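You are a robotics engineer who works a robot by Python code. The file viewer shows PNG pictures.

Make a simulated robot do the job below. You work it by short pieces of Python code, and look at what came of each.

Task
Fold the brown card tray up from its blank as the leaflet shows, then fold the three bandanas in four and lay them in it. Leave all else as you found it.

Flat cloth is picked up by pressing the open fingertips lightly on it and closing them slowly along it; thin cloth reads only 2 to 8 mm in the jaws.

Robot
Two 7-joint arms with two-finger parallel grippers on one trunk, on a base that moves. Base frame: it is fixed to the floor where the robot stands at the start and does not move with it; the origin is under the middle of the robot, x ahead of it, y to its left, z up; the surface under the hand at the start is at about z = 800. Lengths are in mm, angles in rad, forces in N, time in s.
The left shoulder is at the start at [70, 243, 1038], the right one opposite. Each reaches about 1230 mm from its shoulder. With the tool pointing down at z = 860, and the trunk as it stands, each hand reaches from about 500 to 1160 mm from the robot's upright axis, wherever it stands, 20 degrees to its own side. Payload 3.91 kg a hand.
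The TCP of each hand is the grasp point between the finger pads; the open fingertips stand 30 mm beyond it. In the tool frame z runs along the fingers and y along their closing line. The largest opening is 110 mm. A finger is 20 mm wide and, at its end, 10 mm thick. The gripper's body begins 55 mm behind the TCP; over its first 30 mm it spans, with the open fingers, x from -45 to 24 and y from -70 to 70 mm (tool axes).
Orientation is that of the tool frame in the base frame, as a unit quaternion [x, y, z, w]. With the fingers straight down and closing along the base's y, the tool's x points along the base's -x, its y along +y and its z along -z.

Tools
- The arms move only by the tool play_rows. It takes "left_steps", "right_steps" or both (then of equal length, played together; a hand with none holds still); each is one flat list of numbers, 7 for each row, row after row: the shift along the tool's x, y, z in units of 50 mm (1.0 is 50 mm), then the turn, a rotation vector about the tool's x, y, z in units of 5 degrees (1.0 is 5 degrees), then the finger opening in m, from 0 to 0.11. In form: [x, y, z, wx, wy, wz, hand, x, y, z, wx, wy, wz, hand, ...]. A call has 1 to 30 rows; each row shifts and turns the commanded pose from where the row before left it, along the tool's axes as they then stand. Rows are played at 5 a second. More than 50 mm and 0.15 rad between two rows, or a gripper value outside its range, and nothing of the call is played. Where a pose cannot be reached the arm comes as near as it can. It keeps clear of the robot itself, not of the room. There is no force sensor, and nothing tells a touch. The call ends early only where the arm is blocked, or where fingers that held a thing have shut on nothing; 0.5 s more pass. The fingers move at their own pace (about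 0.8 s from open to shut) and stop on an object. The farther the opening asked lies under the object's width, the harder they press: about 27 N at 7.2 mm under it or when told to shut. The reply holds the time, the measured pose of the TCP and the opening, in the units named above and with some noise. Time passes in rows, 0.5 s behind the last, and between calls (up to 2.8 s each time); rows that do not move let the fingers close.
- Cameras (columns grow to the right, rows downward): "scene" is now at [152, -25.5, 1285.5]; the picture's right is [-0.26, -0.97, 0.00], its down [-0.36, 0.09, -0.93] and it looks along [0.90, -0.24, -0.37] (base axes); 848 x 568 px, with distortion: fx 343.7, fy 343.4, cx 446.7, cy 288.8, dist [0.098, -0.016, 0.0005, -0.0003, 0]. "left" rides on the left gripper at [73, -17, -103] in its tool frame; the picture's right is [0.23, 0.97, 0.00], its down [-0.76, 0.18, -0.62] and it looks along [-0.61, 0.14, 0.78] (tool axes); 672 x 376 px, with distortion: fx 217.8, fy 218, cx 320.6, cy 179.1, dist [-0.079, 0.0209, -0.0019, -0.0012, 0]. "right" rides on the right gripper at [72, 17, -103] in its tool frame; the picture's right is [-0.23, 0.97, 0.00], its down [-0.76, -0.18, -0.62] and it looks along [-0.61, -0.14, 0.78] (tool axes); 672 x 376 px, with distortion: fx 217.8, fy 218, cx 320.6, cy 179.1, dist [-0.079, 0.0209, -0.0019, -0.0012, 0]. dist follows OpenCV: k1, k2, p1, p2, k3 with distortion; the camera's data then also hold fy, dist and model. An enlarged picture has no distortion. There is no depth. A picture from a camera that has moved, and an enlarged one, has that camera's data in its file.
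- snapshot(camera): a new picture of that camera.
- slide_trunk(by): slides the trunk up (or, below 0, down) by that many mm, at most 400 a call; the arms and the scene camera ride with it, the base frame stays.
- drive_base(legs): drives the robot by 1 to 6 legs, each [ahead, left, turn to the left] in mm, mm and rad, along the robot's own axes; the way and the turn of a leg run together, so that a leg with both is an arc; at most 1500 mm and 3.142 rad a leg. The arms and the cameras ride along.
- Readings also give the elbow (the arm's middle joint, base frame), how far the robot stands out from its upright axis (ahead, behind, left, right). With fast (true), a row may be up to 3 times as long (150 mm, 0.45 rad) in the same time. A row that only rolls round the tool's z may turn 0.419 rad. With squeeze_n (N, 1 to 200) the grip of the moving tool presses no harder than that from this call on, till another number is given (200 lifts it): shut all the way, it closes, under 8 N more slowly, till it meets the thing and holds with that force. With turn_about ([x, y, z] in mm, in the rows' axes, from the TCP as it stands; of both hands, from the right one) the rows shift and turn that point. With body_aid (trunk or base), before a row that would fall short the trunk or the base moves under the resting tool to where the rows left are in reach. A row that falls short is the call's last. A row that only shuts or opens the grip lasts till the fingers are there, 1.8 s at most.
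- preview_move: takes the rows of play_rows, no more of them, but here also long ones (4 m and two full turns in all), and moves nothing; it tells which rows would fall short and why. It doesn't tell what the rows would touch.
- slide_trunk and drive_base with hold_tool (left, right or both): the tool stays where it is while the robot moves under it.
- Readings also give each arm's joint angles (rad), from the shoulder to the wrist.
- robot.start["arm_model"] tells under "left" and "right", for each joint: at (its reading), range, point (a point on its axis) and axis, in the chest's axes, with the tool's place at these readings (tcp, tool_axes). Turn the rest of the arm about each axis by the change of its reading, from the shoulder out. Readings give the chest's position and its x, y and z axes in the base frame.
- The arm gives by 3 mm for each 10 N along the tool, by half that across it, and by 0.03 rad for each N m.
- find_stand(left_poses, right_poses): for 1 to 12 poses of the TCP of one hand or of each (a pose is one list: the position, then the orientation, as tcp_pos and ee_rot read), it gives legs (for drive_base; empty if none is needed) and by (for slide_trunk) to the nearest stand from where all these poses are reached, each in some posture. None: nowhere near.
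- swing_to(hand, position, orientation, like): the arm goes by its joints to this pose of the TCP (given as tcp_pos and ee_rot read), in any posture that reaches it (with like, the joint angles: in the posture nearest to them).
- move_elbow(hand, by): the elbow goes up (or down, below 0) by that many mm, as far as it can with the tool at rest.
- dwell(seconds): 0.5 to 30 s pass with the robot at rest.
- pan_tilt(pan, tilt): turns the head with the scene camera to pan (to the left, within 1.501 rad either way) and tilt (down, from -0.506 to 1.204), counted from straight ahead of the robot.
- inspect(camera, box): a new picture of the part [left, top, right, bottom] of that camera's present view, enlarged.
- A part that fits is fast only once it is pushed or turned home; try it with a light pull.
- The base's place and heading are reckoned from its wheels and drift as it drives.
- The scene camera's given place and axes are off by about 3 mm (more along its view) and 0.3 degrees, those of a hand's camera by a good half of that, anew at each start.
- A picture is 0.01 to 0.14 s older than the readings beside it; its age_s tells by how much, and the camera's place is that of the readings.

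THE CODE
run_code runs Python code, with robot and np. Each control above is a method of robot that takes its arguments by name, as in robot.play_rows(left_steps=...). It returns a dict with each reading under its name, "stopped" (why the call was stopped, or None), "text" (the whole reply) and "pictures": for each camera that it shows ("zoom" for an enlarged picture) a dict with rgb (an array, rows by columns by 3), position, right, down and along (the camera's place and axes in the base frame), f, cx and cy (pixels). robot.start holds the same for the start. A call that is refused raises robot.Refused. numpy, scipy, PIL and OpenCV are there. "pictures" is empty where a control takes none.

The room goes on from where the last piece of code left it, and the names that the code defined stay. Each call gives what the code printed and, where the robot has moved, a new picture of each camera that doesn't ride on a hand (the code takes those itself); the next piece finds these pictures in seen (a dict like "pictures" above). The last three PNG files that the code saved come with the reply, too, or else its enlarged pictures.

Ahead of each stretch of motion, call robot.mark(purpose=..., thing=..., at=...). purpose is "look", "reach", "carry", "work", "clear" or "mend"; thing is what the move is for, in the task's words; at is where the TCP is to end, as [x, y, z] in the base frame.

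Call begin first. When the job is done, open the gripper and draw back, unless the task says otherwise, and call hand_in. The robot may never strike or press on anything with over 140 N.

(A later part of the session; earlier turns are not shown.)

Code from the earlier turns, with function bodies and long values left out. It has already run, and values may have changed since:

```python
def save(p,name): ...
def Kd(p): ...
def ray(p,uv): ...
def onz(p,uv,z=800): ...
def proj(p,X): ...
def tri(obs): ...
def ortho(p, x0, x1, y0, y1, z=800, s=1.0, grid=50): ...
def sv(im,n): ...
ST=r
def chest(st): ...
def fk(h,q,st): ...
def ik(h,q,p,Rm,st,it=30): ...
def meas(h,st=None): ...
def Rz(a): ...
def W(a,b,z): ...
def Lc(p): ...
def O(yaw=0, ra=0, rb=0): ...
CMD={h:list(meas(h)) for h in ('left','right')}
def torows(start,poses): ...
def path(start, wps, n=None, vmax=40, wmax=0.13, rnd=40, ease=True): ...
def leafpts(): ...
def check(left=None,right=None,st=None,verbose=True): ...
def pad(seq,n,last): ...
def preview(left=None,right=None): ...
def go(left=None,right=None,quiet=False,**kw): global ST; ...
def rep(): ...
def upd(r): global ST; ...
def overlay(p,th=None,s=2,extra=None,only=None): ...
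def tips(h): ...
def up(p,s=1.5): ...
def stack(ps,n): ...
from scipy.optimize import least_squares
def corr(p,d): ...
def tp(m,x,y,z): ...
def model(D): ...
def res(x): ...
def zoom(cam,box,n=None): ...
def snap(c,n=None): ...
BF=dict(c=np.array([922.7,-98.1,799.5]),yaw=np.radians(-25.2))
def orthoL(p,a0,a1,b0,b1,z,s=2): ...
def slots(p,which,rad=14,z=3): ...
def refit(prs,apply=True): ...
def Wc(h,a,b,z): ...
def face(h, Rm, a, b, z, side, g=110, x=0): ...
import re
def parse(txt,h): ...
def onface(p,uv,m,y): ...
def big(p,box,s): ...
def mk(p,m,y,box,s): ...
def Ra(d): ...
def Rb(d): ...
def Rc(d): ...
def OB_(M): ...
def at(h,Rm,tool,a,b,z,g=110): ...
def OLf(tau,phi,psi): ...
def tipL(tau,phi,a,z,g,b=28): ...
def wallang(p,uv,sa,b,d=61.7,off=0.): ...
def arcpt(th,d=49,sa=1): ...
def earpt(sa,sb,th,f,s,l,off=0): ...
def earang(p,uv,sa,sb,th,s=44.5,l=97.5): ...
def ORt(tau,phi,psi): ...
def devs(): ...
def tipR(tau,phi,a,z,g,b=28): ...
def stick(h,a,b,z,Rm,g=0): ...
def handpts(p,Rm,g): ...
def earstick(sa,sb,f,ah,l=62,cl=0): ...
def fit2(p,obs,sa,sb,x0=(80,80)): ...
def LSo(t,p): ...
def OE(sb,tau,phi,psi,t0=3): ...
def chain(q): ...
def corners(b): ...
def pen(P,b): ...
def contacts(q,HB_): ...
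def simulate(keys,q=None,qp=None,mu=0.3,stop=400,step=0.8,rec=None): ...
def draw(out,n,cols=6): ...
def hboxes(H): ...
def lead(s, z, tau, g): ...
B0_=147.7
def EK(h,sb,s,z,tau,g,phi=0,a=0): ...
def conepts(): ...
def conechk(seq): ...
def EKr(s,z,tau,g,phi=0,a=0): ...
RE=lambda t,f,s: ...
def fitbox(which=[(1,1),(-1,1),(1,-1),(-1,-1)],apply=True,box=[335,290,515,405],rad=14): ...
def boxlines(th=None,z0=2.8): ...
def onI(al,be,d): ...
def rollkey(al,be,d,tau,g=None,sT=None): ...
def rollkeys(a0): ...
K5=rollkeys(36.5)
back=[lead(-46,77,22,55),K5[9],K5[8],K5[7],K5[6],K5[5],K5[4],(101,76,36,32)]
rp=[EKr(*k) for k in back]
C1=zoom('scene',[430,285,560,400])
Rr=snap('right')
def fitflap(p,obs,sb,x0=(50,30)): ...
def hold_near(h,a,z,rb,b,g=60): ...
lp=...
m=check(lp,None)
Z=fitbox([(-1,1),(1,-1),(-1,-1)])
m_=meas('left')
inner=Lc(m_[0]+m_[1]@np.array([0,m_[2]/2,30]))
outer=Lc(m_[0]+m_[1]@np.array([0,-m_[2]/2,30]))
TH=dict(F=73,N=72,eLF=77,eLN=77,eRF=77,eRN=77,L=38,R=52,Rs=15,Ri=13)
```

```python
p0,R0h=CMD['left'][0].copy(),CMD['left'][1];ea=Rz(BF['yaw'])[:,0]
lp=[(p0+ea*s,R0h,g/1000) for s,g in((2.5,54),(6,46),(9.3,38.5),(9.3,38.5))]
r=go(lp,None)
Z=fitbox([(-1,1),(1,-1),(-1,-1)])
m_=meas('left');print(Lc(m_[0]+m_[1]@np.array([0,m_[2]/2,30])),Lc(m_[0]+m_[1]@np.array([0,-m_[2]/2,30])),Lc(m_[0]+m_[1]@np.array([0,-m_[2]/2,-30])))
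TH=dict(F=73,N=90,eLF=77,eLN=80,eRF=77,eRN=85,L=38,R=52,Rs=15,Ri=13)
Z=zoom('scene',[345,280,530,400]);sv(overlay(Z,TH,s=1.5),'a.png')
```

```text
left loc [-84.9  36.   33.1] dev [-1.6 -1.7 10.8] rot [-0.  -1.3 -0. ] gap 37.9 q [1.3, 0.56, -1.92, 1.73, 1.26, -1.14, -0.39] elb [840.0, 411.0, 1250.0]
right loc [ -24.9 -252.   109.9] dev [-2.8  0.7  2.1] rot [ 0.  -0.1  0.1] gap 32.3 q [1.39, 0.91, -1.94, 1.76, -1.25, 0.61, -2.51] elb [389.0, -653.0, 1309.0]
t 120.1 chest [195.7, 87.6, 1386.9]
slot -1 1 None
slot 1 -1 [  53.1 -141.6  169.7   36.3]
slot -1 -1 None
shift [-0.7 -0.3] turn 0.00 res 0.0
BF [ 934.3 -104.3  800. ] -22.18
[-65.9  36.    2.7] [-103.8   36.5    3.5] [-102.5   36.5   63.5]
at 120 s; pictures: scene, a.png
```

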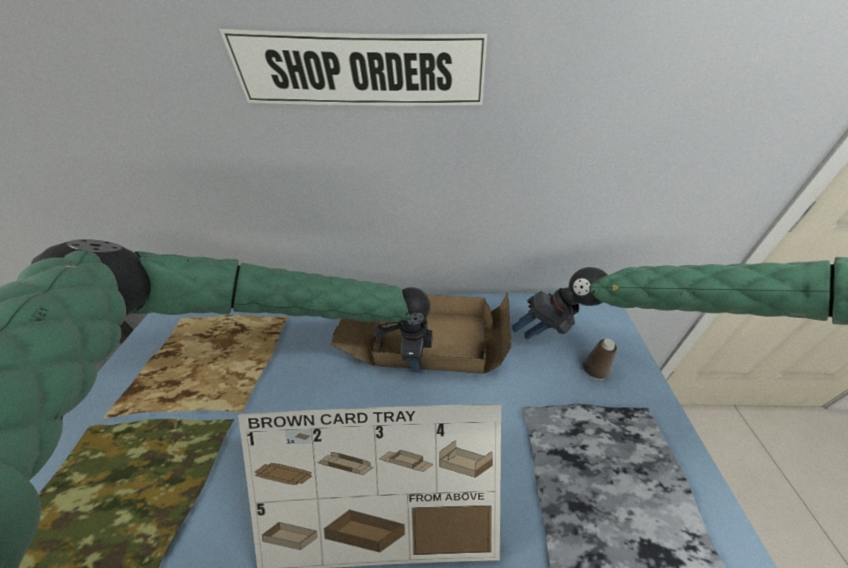

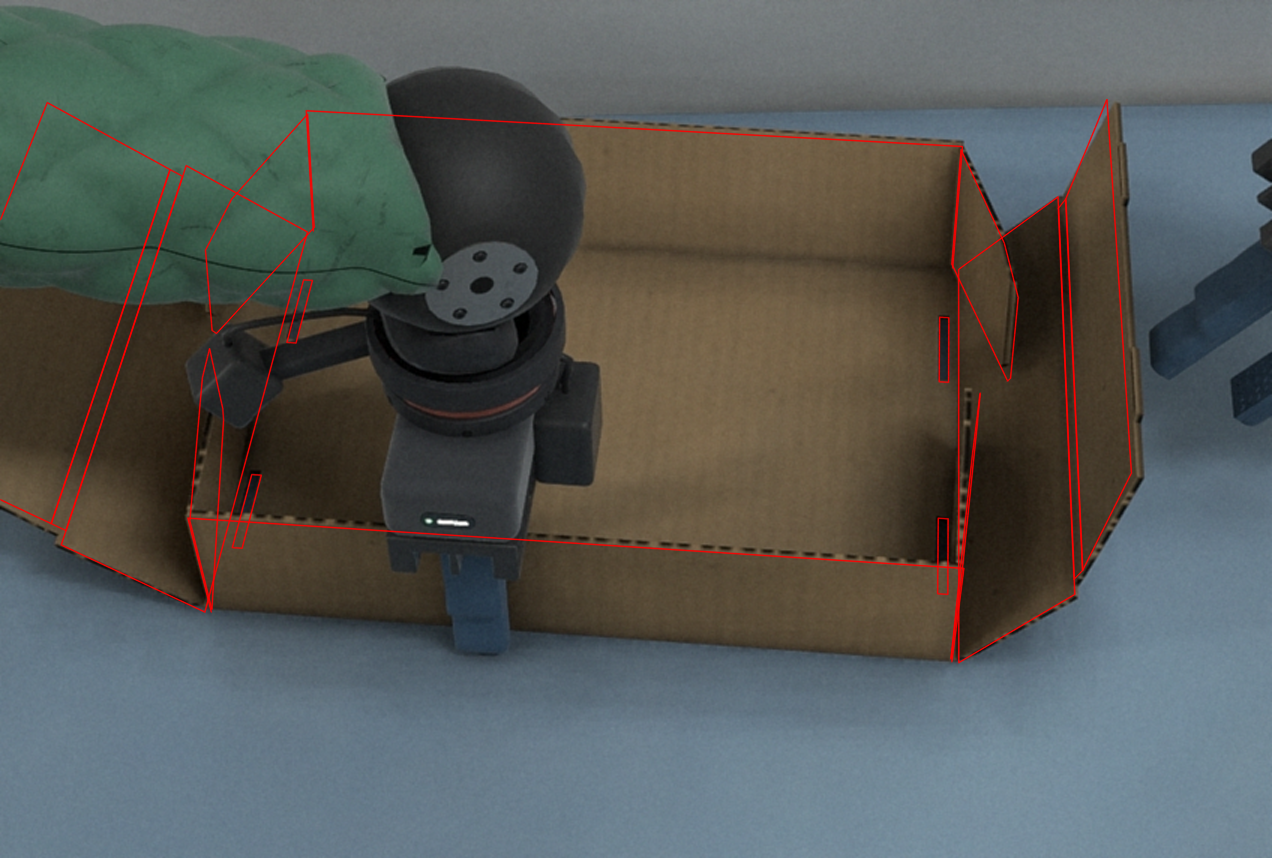

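```python
K6=[(88,76,37,35),rollkey(62,31,46,38,38),rollkey(73,36,45,39,44),rollkey(83,42,44,40,51),rollkey(88,50,43,39,55)]+K5[8:]
out,q,qp=simulate([(101,76,36,32)]+K6,np.radians([51,14,12]),np.radians([51,14,12]),stop=5000)
print([(int(np.degrees(o[1][0])),int(np.degrees(o[1][1:].sum())),round(o[2])) for o in out])
aR=-12
rp=[EKr(*k,0,a) for k,a in zip(K6,[-21,-17,-14]+[aR]*20)]
m=check(None,rp);assert min(m['wall'],m['hands'],m['leafR'],m['leafL'],conechk(rp))>15
robot.mark(purpose='work',thing='right inner wall of the brown card tray',at=rp[7][0].tolist())
r=go(None,rp[:8]);print(devs())
TH=dict(F=76,N=90,eLF=77,eLN=80,eRF=90,eRN=90,L=38,R=90,Rs=44,Ri=38)
C1=zoom('scene',[430,285,540,385]);sv(C1['rgb'],'a.png');sv(overlay(C1,TH,s=1.3),'b.png');Rr=snap('right');Ll=snap('left');stack([Rr,Ll],'c.png')
```

```text
[(51, 27, 0), (60, 34, 1), (69, 43, 2), (77, 53, 2), (81, 62, 4), (84, 67, 4), (86, 75, 10), (87, 85, 10), (88, 96, 14), (88, 110, 16), (88, 124, 21), (89, 102, 23), (89, 115, 28), (89, 131, 38), (89, 155, 56)]
15 rows {'wall': 176, 'leafL': 130, 'leafR': 225, 'hands': 45, 'arms': 69, 'err': 0}
  left q [1.29, 0.55, -1.92, 1.68, 1.29, -1.14, -0.43] elbow [ 839.2  401.8 1241.5]
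  right q [1.57, 0.43, -2.28, 1.6, -1.6, 0.86, -1.88] elbow [ 600.2 -501.9 1363.6]
cone clearance 80
left loc [-83.6  36.3  33. ] dev [-1.  -1.7 10.7] rot [-0.  -1.1  0.1] gap 37.8 q [1.31, 0.56, -1.92, 1.73, 1.26, -1.14, -0.39] elb [841.0, 410.0, 1250.0]
right loc [ -12.4 -139.    94.5] dev [-2.6  1.1  2.9] rot [ 0.1  0.  -0.1] gap 55.4 q [1.52, 0.64, -2.12, 1.72, -1.47, 0.62, -2.1] elb [521.0, -579.0, 1346.0]
t 122.2 chest [197.1, 89.2, 1386.0]
{'left': array([ 0.8, -2.7,  8.8]), 'right': array([-0.4,  0. ,  1. ])}
[(376, 672, 3), (376, 672, 3)]
at 122 s; pictures: scene, a.png, b.png, c.png
```

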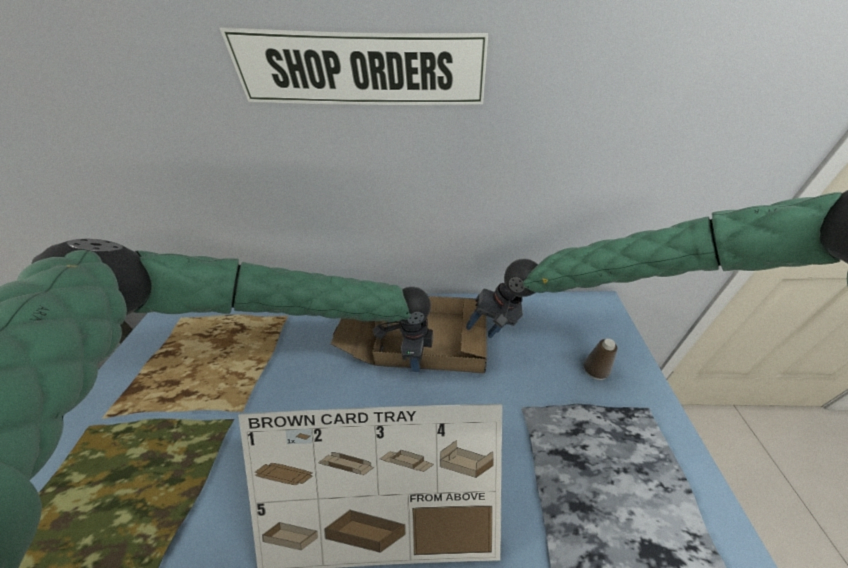

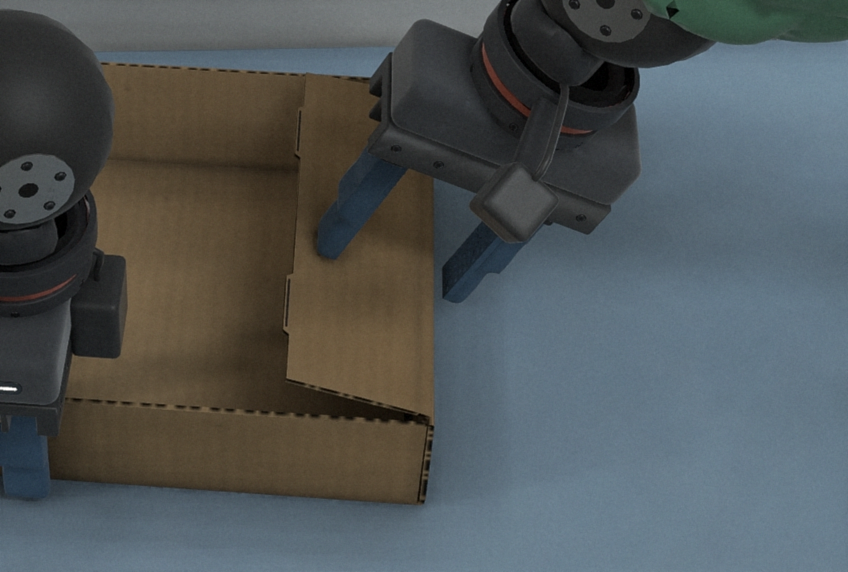

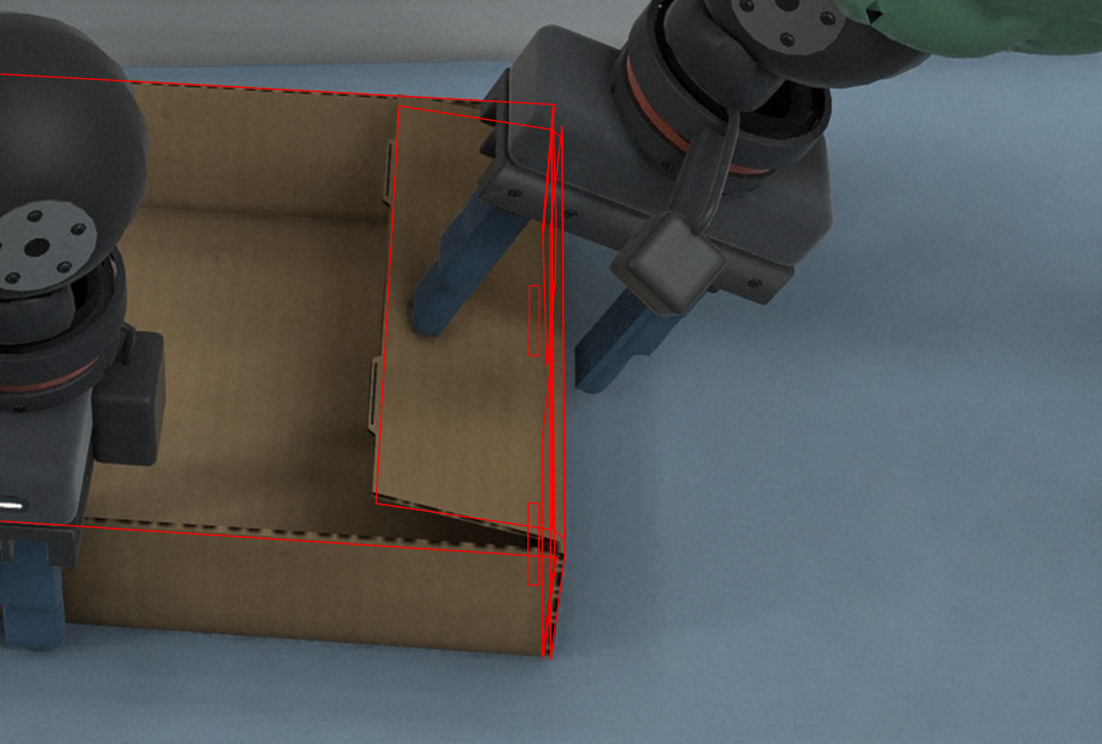

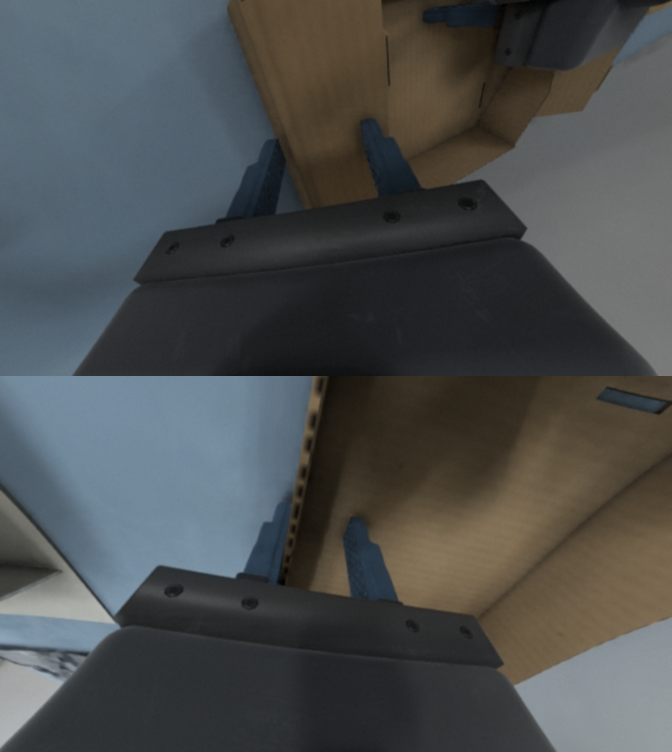

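```python
robot.mark(purpose='work',thing='right inner wall of the brown card tray',at=rp[12][0].tolist())
r=go(None,rp[8:13]);print(devs())
TH=dict(F=85,N=90,eLF=77,eLN=80,eRF=90,eRN=90,L=38,R=90,Rs=82,Ri=71)
C1=zoom('scene',[430,285,540,385]);sv(C1['rgb'],'a.png');sv(overlay(C1,TH,s=1.3),'b.png');Rr=snap('right');sv(up(Rr,2),'c.png')
```

```text
left loc [-83.2  36.7  33. ] dev [-0.6 -1.3 10.7] rot [-0.1 -1.   0.1] gap 37.9 q [1.31, 0.56, -1.92, 1.74, 1.26, -1.15, -0.39] elb [841.0, 412.0, 1248.0]
right loc [ -11.5 -133.2   56.6] dev [-1.7  1.9  3.8] rot [-0.3 -0.1 -0.1] gap 29.9 q [1.56, 0.45, -2.22, 1.64, -1.65, 0.92, -1.83] elb [594.0, -509.0, 1357.0]
t 123.7 chest [197.4, 89.0, 1382.8]
{'left': array([ 1.2, -2.3,  8.8]), 'right': array([0.5, 0.8, 1.9])}
at 124 s; pictures: scene, a.png, b.png, c.png
```

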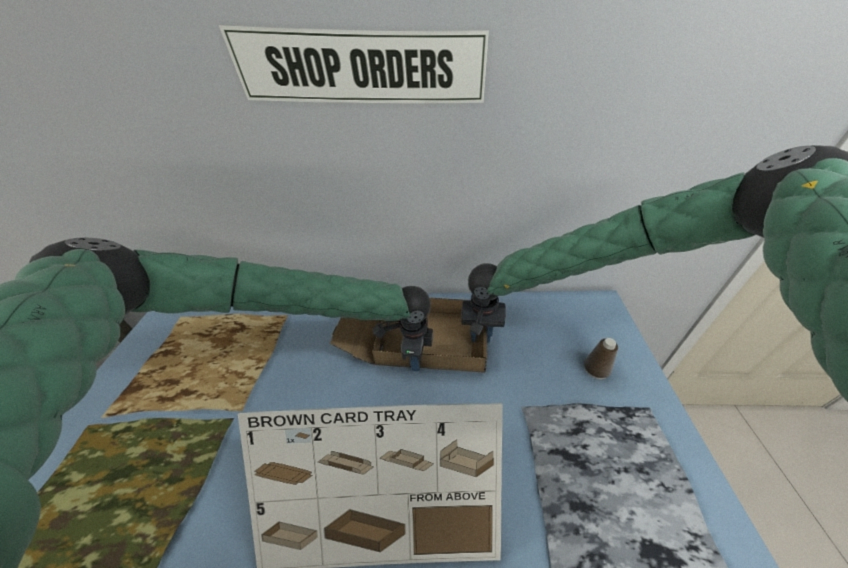

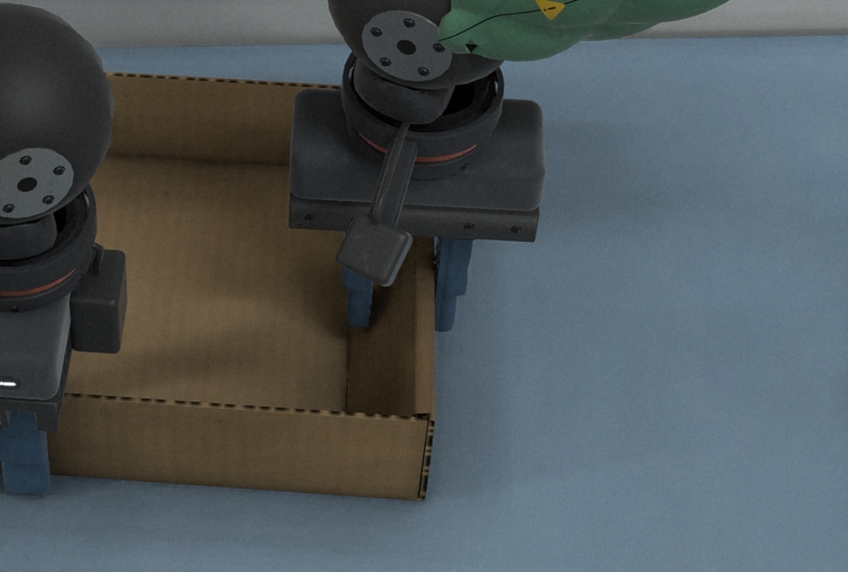

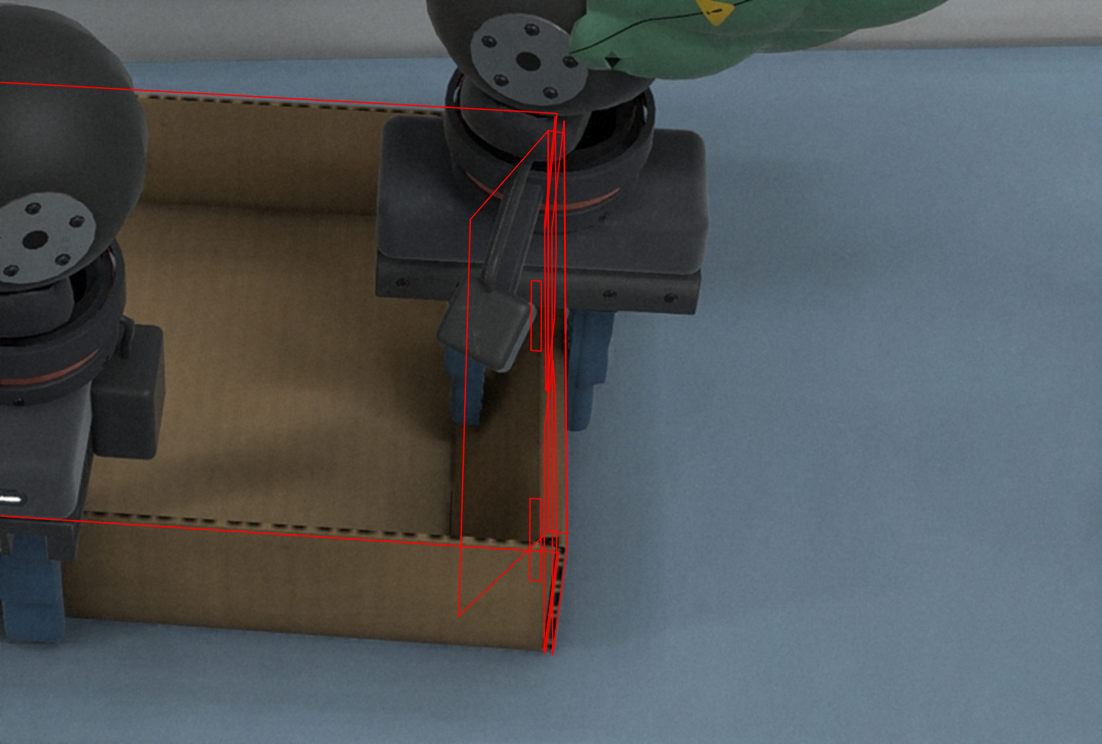

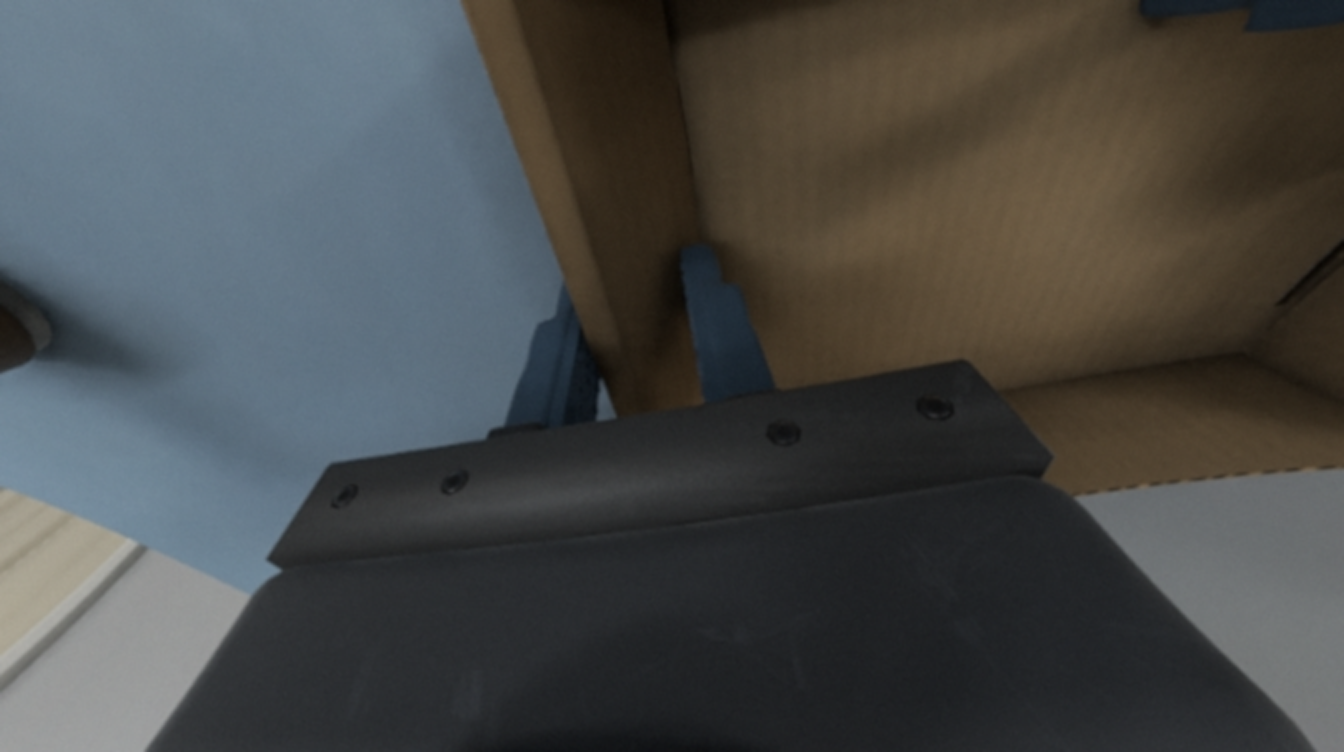

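```python
def pinch(h,sb,z,g,a): p=EK(h,sb,1.5,z,0,9.4,0,a);return (p[0],p[1],g/1000)
rp=[EKr(1.5,20,0,21,0,aR),EKr(1.5,17.5,0,13,0,aR),pinch('right',-1,16.5,4,aR),pinch('right',-1,16,0,aR),pinch('right',-1,13,0,aR),pinch('right',-1,11,0,aR)]
robot.mark(purpose='work',thing='tabs of the right inner wall into their slots',at=rp[-1][0].tolist())
r=go(None,rp);print(devs());print([l for l in r['text'].split('\n') if not re.match(r'(left|right|t:|trunk|robot|stands|chest|head)',l)])
C1=zoom('scene',[455,310,515,380]);sv(C1['rgb'],'a.png');Rr=zoom('right',[230,0,420,200],'c.png')
```

```text
left loc [-83.3  37.   33.1] dev [-0.8 -0.9 10.8] rot [-0.1 -1.2  0.1] gap 38.6 q [1.3, 0.56, -1.92, 1.72, 1.26, -1.14, -0.39] elb [840.0, 409.0, 1250.0]
right loc [ -11.2 -137.9   55.5] dev [-1.4  7.7 16.4] rot [ 1.5 -0.1  0. ] gap 21.6 q [1.52, 0.48, -2.18, 1.63, -1.67, 0.92, -1.87] elb [581.0, -521.0, 1345.0]
t 125.1 chest [195.0, 91.5, 1388.6]
{'left': array([ 1. , -1.9,  8.9]), 'right': array([ 0.8,  6.6, 14.5])}
[]
at 125 s; pictures: scene, a.png, c.png
```

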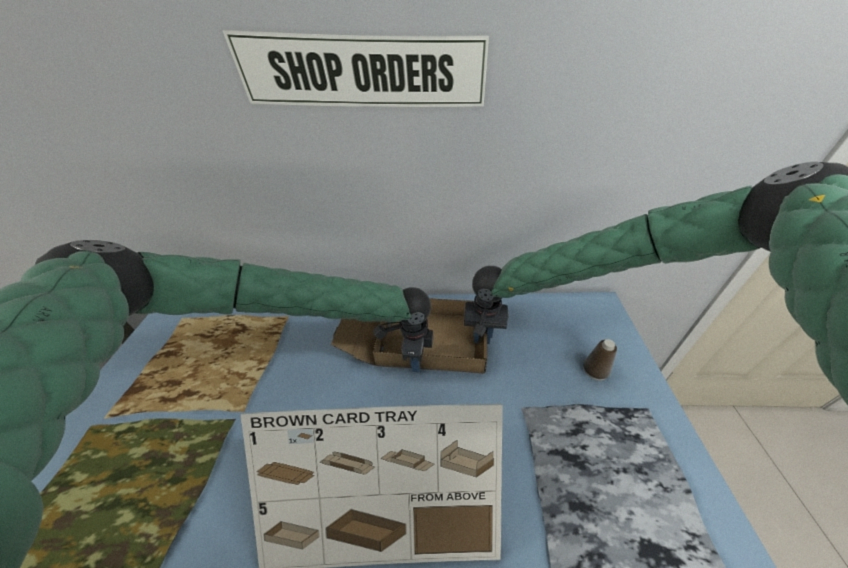

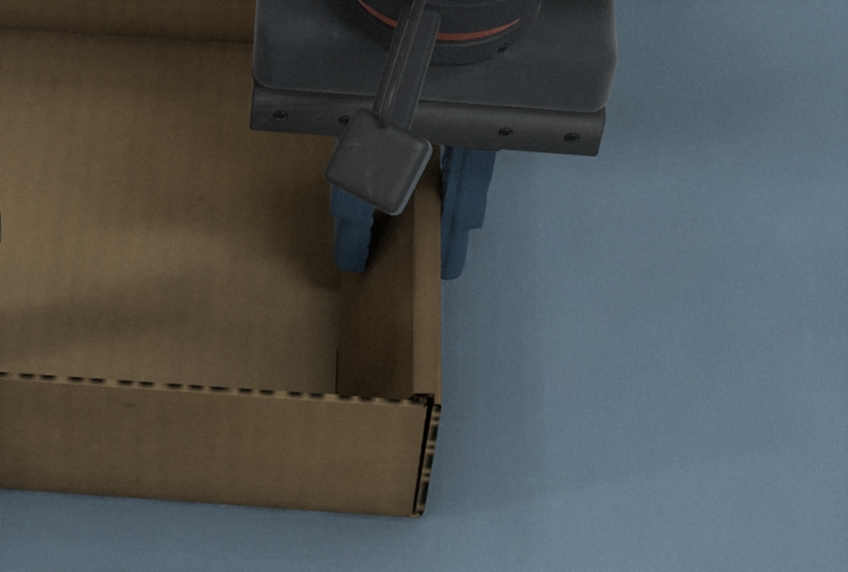

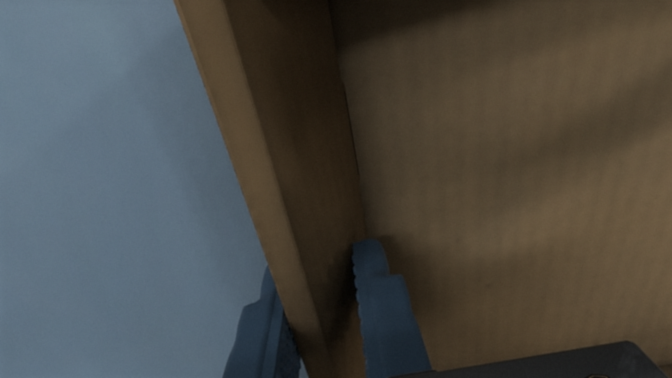

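```python
def pin(h,sb,gc,z,g,a,s=1.5): p=EK(h,sb,s,z,0,gc,0,a);return (p[0],p[1],g/1000)
rp=[pin('right',-1,15,19,8,aR),pin('right',-1,18,26,8,aR),pin('right',-1,18,27.5,8,aR),pin('right',-1,17,28,8,aR)]
robot.mark(purpose='mend',thing='tabs of the right inner wall into their slots',at=rp[-1][0].tolist())
r=go(None,rp);print(devs())
C1=zoom('scene',[455,310,515,380]);sv(C1['rgb'],'a.png');Rr=zoom('right',[230,0,420,200],'c.png')
```

```text
left loc [-83.2  36.9  33.1] dev [-0.7 -1.1 10.8] rot [-0.  -1.1 -0. ] gap 38.2 q [1.31, 0.56, -1.92, 1.73, 1.26, -1.14, -0.39] elb [840.0, 411.0, 1251.0]
right loc [ -11.8 -138.3   55.7] dev [-2.   3.5 -0.4] rot [ 1.1 -0.3 -0.2] gap 21.4 q [1.53, 0.48, -2.18, 1.65, -1.68, 0.93, -1.84] elb [580.9, -522.0, 1347.0]
t 126.2 chest [199.3, 89.1, 1387.9]
{'left': array([ 1.1, -2.1,  8.9]), 'right': array([ 0.2,  2.4, -2.3])}
at 128 s; pictures: scene, a.png, c.png
```

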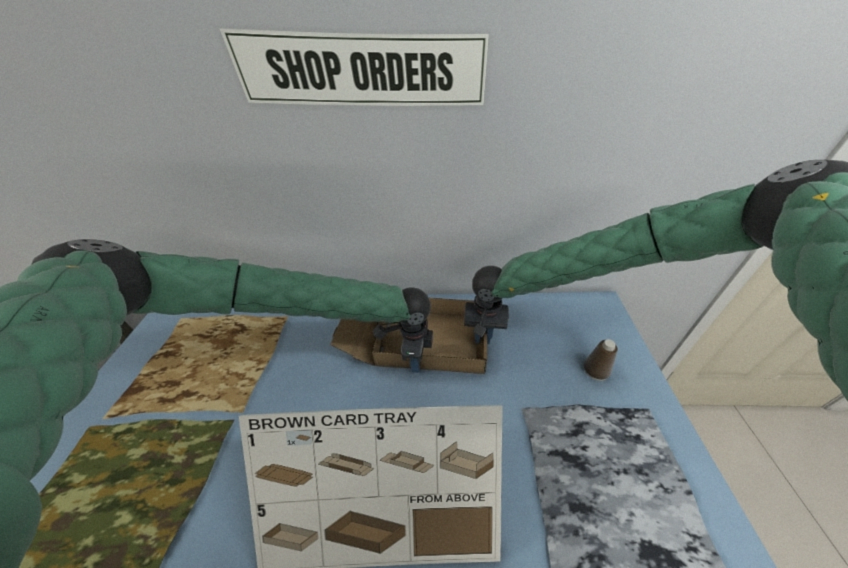

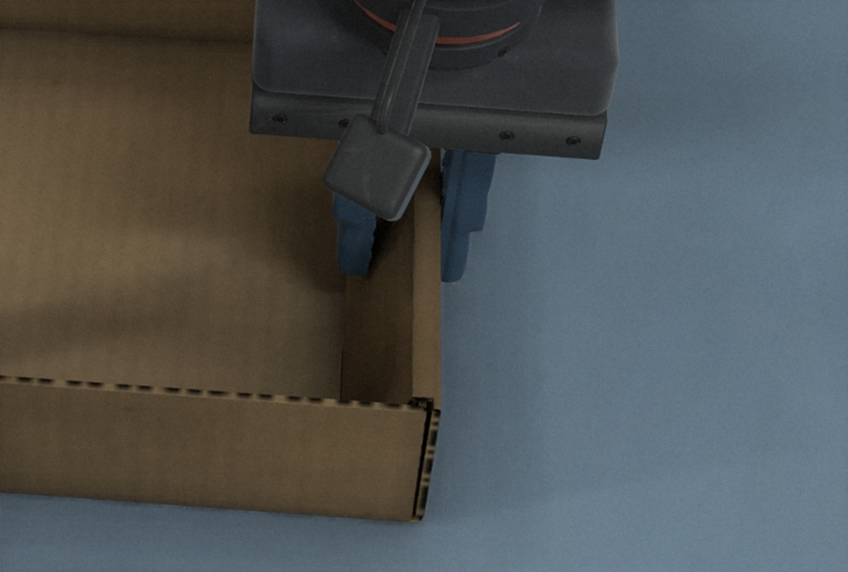

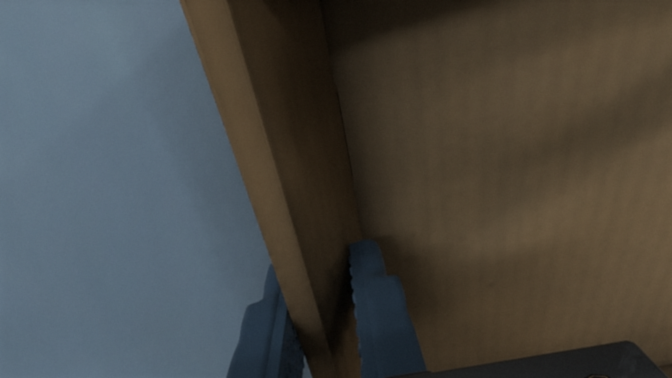

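```python
import inspect as _i
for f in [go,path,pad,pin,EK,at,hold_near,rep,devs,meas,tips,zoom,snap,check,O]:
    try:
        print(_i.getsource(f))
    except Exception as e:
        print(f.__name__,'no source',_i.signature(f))
print(ST.keys())
print(BF)
print(CMD)
```

```text
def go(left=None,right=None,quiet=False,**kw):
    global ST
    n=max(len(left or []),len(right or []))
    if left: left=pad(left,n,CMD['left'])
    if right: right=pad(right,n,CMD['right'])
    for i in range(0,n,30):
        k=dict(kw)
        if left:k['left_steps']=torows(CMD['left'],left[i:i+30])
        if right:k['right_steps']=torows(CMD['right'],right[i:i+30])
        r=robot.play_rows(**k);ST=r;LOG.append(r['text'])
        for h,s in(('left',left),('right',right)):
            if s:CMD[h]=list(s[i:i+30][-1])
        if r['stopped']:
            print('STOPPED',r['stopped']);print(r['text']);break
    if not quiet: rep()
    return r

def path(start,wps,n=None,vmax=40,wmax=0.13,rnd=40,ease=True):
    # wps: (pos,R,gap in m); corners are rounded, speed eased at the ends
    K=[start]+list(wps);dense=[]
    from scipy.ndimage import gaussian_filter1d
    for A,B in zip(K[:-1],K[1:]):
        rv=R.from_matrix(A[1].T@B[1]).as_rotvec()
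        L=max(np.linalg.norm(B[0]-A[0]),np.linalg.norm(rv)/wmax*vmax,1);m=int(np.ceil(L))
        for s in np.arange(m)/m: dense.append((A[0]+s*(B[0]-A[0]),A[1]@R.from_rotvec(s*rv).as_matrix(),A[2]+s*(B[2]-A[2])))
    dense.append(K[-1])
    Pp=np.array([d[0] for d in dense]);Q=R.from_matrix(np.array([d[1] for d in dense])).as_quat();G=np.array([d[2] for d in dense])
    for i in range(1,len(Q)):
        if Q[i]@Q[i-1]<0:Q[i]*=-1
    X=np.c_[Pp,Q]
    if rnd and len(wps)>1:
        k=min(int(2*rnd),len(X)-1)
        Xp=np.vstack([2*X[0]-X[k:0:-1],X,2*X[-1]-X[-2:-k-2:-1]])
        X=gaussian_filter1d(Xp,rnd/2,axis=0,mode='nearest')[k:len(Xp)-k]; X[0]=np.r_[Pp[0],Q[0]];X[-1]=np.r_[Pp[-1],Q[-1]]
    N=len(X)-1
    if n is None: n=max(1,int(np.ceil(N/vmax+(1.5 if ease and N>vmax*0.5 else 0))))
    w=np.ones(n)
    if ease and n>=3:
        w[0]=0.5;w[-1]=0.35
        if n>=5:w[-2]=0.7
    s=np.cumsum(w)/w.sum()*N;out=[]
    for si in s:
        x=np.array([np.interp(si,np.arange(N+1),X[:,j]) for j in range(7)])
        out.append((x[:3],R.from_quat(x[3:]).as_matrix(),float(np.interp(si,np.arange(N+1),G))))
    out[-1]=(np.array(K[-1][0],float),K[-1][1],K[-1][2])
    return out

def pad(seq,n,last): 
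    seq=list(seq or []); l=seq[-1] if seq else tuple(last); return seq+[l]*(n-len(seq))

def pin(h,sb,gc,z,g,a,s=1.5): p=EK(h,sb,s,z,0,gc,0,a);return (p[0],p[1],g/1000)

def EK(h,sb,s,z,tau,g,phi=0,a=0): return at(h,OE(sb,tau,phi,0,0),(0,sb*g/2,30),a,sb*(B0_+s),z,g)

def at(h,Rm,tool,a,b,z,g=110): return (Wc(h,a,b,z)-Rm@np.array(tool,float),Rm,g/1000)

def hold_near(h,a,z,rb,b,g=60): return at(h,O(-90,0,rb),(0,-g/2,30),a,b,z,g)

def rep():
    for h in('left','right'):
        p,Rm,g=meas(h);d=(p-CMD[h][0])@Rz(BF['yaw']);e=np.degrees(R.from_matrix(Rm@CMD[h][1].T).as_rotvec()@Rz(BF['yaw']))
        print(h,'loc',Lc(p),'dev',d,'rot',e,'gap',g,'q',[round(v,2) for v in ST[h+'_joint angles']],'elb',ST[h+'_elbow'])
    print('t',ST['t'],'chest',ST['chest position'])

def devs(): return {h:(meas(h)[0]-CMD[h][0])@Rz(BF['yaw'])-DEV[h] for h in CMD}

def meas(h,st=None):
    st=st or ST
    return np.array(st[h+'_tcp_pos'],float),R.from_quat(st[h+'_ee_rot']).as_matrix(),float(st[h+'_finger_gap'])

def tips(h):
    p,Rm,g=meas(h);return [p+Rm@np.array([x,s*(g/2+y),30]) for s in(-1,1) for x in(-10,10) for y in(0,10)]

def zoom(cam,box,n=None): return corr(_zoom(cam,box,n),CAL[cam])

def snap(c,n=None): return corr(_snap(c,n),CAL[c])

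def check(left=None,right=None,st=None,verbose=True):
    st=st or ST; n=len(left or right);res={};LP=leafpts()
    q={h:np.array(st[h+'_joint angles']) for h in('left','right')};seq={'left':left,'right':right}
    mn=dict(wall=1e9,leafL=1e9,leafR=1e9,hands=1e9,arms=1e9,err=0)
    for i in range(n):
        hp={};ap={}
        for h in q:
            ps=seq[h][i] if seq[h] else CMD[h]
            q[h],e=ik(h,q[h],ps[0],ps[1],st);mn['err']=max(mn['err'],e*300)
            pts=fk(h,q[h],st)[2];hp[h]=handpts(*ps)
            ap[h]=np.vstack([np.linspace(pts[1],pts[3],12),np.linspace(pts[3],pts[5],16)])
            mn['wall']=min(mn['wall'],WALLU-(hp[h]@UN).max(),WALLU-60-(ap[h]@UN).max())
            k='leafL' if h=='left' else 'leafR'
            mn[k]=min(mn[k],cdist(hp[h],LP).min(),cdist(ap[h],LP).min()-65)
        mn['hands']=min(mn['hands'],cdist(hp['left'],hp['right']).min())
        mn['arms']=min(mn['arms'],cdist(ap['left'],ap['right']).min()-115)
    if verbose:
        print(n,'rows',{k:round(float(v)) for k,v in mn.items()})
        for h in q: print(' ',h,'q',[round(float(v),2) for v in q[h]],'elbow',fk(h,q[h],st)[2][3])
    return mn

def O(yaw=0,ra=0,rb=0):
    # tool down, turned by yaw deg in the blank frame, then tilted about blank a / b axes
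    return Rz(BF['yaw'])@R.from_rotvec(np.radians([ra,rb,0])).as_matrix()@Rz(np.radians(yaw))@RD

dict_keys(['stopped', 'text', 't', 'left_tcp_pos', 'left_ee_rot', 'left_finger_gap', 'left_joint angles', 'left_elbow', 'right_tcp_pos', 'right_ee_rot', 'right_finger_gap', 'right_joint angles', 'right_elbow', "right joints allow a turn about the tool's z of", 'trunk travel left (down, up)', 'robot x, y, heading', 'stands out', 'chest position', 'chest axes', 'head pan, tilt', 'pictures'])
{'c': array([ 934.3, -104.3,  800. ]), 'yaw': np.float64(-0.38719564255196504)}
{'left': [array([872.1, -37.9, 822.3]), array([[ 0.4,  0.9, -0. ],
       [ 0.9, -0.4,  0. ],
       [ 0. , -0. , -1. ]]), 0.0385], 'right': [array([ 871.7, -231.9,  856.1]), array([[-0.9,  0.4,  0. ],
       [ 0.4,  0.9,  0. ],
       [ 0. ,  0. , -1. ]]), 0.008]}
at 128 s; pictures: none, as the robot has not moved
```

```python
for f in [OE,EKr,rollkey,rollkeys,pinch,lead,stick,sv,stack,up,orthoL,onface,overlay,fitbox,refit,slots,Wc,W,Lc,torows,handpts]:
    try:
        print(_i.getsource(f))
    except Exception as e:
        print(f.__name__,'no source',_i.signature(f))
s=snap('scene','sc');l=snap('left','l');r=snap('right','r')
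rep()
```

```text
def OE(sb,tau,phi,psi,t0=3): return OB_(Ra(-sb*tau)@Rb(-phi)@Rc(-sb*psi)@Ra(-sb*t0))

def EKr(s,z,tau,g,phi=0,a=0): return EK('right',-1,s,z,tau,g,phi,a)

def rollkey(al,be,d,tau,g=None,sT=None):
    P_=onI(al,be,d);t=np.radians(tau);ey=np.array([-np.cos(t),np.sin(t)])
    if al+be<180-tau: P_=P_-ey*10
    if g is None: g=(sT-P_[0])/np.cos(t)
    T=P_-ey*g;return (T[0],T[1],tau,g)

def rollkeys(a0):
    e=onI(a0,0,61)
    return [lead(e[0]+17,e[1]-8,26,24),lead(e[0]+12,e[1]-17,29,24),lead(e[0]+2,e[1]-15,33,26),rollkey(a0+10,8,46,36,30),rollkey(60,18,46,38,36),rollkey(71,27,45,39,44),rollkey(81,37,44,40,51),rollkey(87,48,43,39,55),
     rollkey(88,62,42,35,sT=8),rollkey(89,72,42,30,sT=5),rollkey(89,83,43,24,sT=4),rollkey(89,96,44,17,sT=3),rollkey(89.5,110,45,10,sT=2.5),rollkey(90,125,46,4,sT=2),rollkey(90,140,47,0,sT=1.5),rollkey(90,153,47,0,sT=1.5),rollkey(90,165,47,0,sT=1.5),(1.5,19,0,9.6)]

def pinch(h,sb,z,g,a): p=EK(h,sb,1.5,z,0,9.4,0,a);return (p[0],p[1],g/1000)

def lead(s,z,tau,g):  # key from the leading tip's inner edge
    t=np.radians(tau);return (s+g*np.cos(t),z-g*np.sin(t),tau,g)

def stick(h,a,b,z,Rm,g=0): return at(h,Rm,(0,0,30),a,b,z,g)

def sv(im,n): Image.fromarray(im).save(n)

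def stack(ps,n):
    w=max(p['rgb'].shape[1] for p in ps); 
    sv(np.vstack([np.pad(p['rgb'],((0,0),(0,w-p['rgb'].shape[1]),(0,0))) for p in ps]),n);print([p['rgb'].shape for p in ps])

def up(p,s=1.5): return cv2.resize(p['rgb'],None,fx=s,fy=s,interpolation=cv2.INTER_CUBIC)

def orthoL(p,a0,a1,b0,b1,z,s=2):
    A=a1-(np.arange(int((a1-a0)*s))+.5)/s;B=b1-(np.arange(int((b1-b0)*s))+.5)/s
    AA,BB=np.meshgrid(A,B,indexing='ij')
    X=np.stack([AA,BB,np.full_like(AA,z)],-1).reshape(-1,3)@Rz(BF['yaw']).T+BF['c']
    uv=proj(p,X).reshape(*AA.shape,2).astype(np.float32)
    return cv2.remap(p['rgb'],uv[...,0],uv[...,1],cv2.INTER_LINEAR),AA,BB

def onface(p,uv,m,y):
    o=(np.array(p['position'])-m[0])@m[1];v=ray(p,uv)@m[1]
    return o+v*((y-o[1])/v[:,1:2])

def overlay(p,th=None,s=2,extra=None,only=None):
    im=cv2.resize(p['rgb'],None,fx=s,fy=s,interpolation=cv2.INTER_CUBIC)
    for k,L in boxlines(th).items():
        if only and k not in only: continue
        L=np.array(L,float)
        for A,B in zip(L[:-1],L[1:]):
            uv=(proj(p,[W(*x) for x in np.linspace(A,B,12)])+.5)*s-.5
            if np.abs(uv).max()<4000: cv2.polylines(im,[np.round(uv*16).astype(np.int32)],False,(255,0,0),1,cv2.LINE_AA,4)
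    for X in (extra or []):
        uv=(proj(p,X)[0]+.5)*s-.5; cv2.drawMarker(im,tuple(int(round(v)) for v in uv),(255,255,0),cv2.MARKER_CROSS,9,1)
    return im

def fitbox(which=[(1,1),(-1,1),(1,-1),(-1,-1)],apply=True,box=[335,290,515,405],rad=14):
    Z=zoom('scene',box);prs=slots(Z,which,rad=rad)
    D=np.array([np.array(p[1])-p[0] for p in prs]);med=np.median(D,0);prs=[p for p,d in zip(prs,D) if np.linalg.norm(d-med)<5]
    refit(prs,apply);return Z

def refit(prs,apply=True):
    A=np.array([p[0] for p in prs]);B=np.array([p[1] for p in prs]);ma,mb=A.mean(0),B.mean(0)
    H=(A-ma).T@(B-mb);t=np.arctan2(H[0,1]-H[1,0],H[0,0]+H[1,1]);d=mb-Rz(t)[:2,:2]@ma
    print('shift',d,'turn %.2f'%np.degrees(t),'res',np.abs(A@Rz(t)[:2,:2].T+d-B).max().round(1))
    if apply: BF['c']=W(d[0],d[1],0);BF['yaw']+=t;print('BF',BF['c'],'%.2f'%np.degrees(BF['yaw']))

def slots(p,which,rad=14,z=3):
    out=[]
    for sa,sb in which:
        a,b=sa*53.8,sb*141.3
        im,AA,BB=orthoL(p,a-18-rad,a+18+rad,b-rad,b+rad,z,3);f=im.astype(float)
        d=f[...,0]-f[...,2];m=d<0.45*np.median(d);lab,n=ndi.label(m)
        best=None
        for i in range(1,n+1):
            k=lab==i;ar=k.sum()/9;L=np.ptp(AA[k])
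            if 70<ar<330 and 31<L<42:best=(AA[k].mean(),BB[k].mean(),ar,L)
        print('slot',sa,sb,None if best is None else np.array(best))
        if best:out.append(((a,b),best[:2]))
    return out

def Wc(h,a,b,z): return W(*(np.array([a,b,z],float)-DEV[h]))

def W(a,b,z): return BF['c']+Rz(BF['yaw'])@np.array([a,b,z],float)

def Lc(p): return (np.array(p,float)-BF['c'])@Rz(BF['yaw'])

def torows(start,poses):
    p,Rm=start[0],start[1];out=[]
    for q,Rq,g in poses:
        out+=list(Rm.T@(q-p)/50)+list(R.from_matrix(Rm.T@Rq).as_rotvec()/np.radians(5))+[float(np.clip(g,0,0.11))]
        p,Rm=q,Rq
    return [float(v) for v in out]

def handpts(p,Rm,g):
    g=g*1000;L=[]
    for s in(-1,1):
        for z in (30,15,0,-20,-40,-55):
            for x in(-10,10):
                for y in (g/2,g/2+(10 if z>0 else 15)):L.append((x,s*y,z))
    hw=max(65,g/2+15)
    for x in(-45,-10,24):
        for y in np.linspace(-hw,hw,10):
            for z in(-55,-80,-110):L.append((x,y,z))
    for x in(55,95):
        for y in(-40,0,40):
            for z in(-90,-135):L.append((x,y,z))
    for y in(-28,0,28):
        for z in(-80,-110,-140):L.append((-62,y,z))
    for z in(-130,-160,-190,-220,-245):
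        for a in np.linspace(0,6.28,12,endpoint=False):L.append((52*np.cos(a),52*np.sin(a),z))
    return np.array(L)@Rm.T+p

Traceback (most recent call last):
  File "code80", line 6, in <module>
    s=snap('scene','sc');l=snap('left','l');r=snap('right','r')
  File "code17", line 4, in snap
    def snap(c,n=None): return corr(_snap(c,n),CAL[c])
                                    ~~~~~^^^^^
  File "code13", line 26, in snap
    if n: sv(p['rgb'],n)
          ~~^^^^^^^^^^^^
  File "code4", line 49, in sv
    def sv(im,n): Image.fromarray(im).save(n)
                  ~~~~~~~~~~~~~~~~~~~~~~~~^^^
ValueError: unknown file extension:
at 129 s; pictures: none, as the robot has not moved
```

```python
s=snap('scene','sc.png');l=snap('left');r=snap('right')
sv(up(l,2),'l.png');sv(up(r,2),'r.png')
rep()
```

```text
left loc [-83.2  36.9  33.1] dev [-0.7 -1.1 10.8] rot [-0.  -1.1 -0. ] gap 38.2 q [1.31, 0.56, -1.92, 1.73, 1.26, -1.14, -0.39] elb [840.0, 411.0, 1251.0]
right loc [ -11.8 -138.3   55.7] dev [-2.   3.5 -0.4] rot [ 1.1 -0.3 -0.2] gap 21.4 q [1.53, 0.48, -2.18, 1.65, -1.68, 0.93, -1.84] elb [580.9, -522.0, 1347.0]
t 126.2 chest [199.3, 89.1, 1387.9]
at 129 s; pictures: sc.png, l.png, r.png
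```

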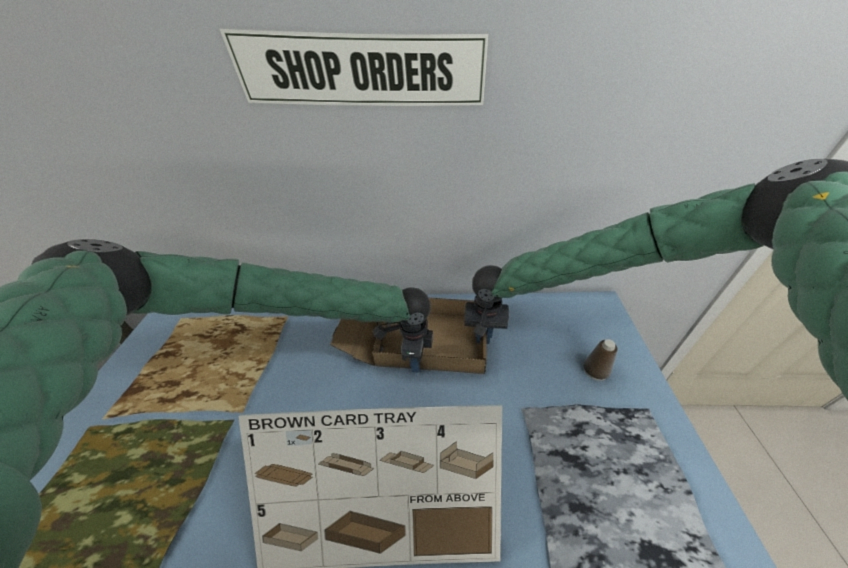

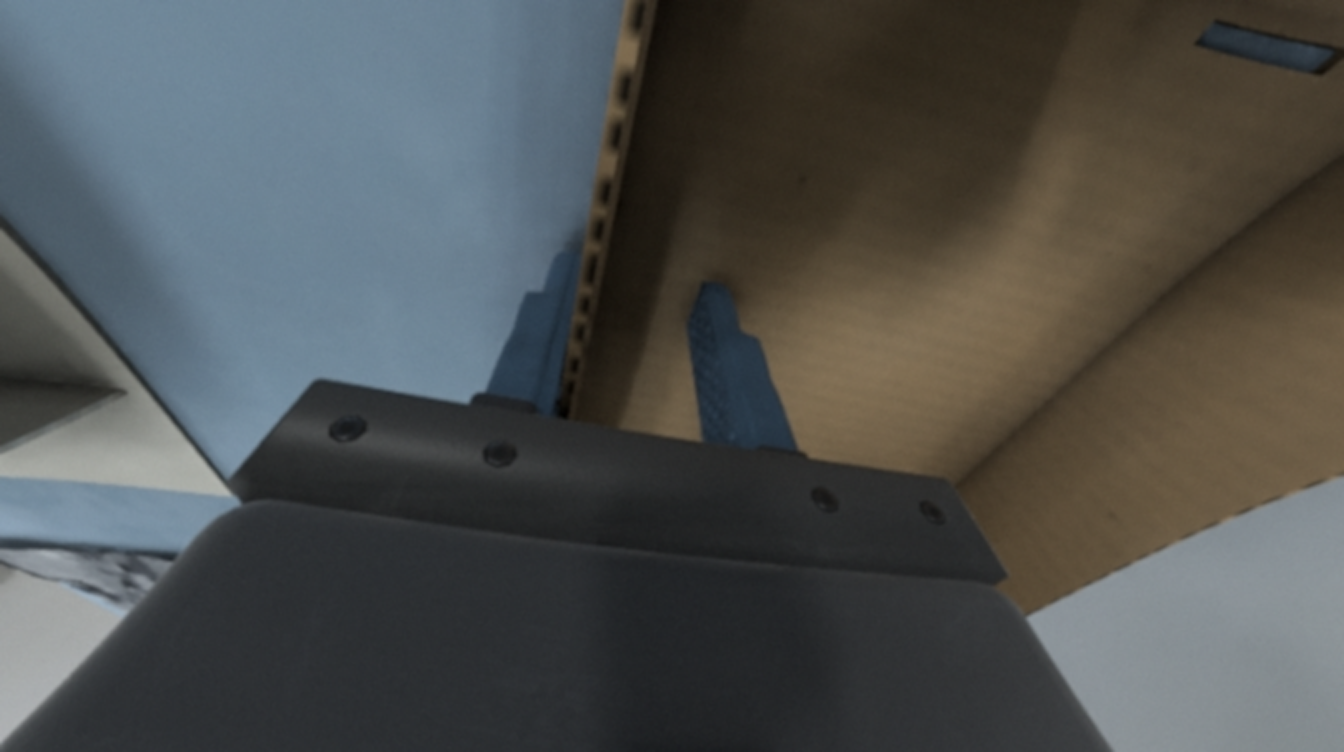

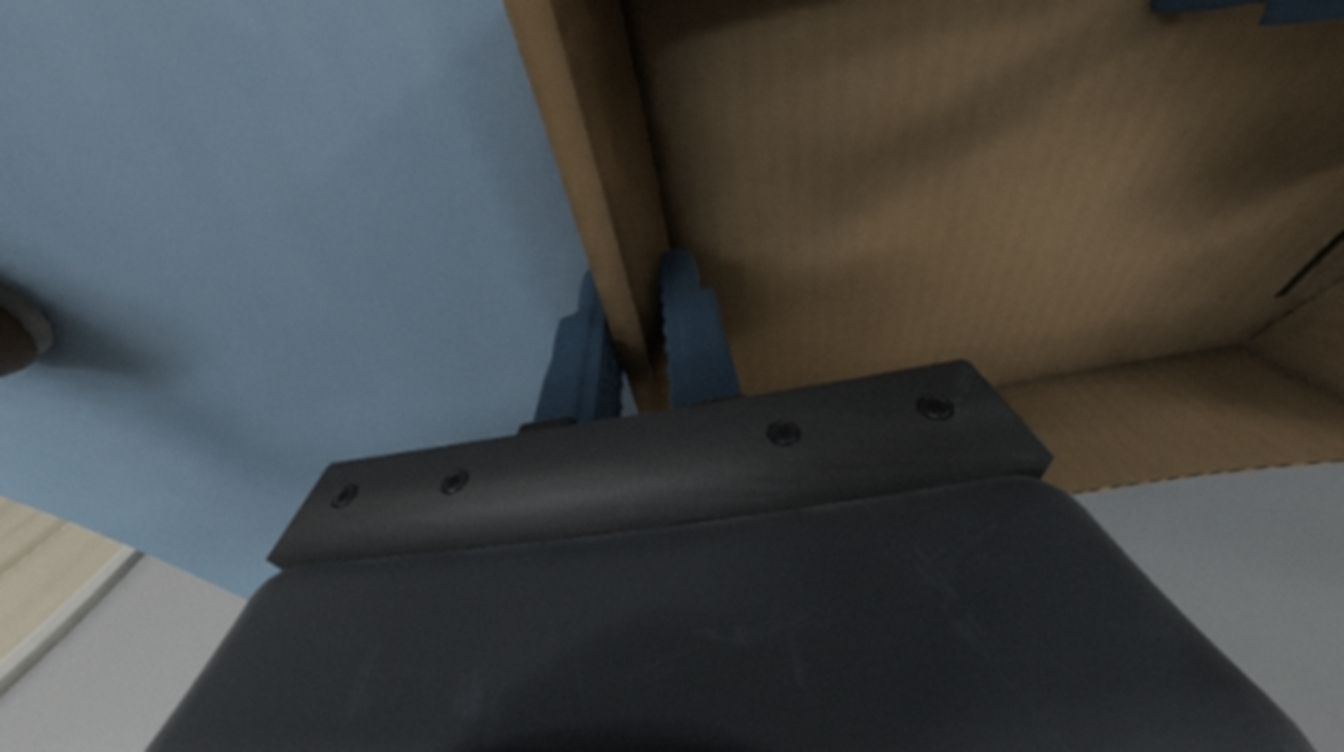

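```python
z1=zoom('right',[240,0,400,130],'z1.png')
z2=zoom('right',[270,100,400,220],'z2.png')
z3=zoom('scene',[430,290,520,385],'z3.png')
print(z1['rgb'].shape,z3['rgb'].shape)
```

```text
(378, 672, 3) (572, 848, 3)
at 129 s; pictures: z1.png, z2.png, z3.png
```

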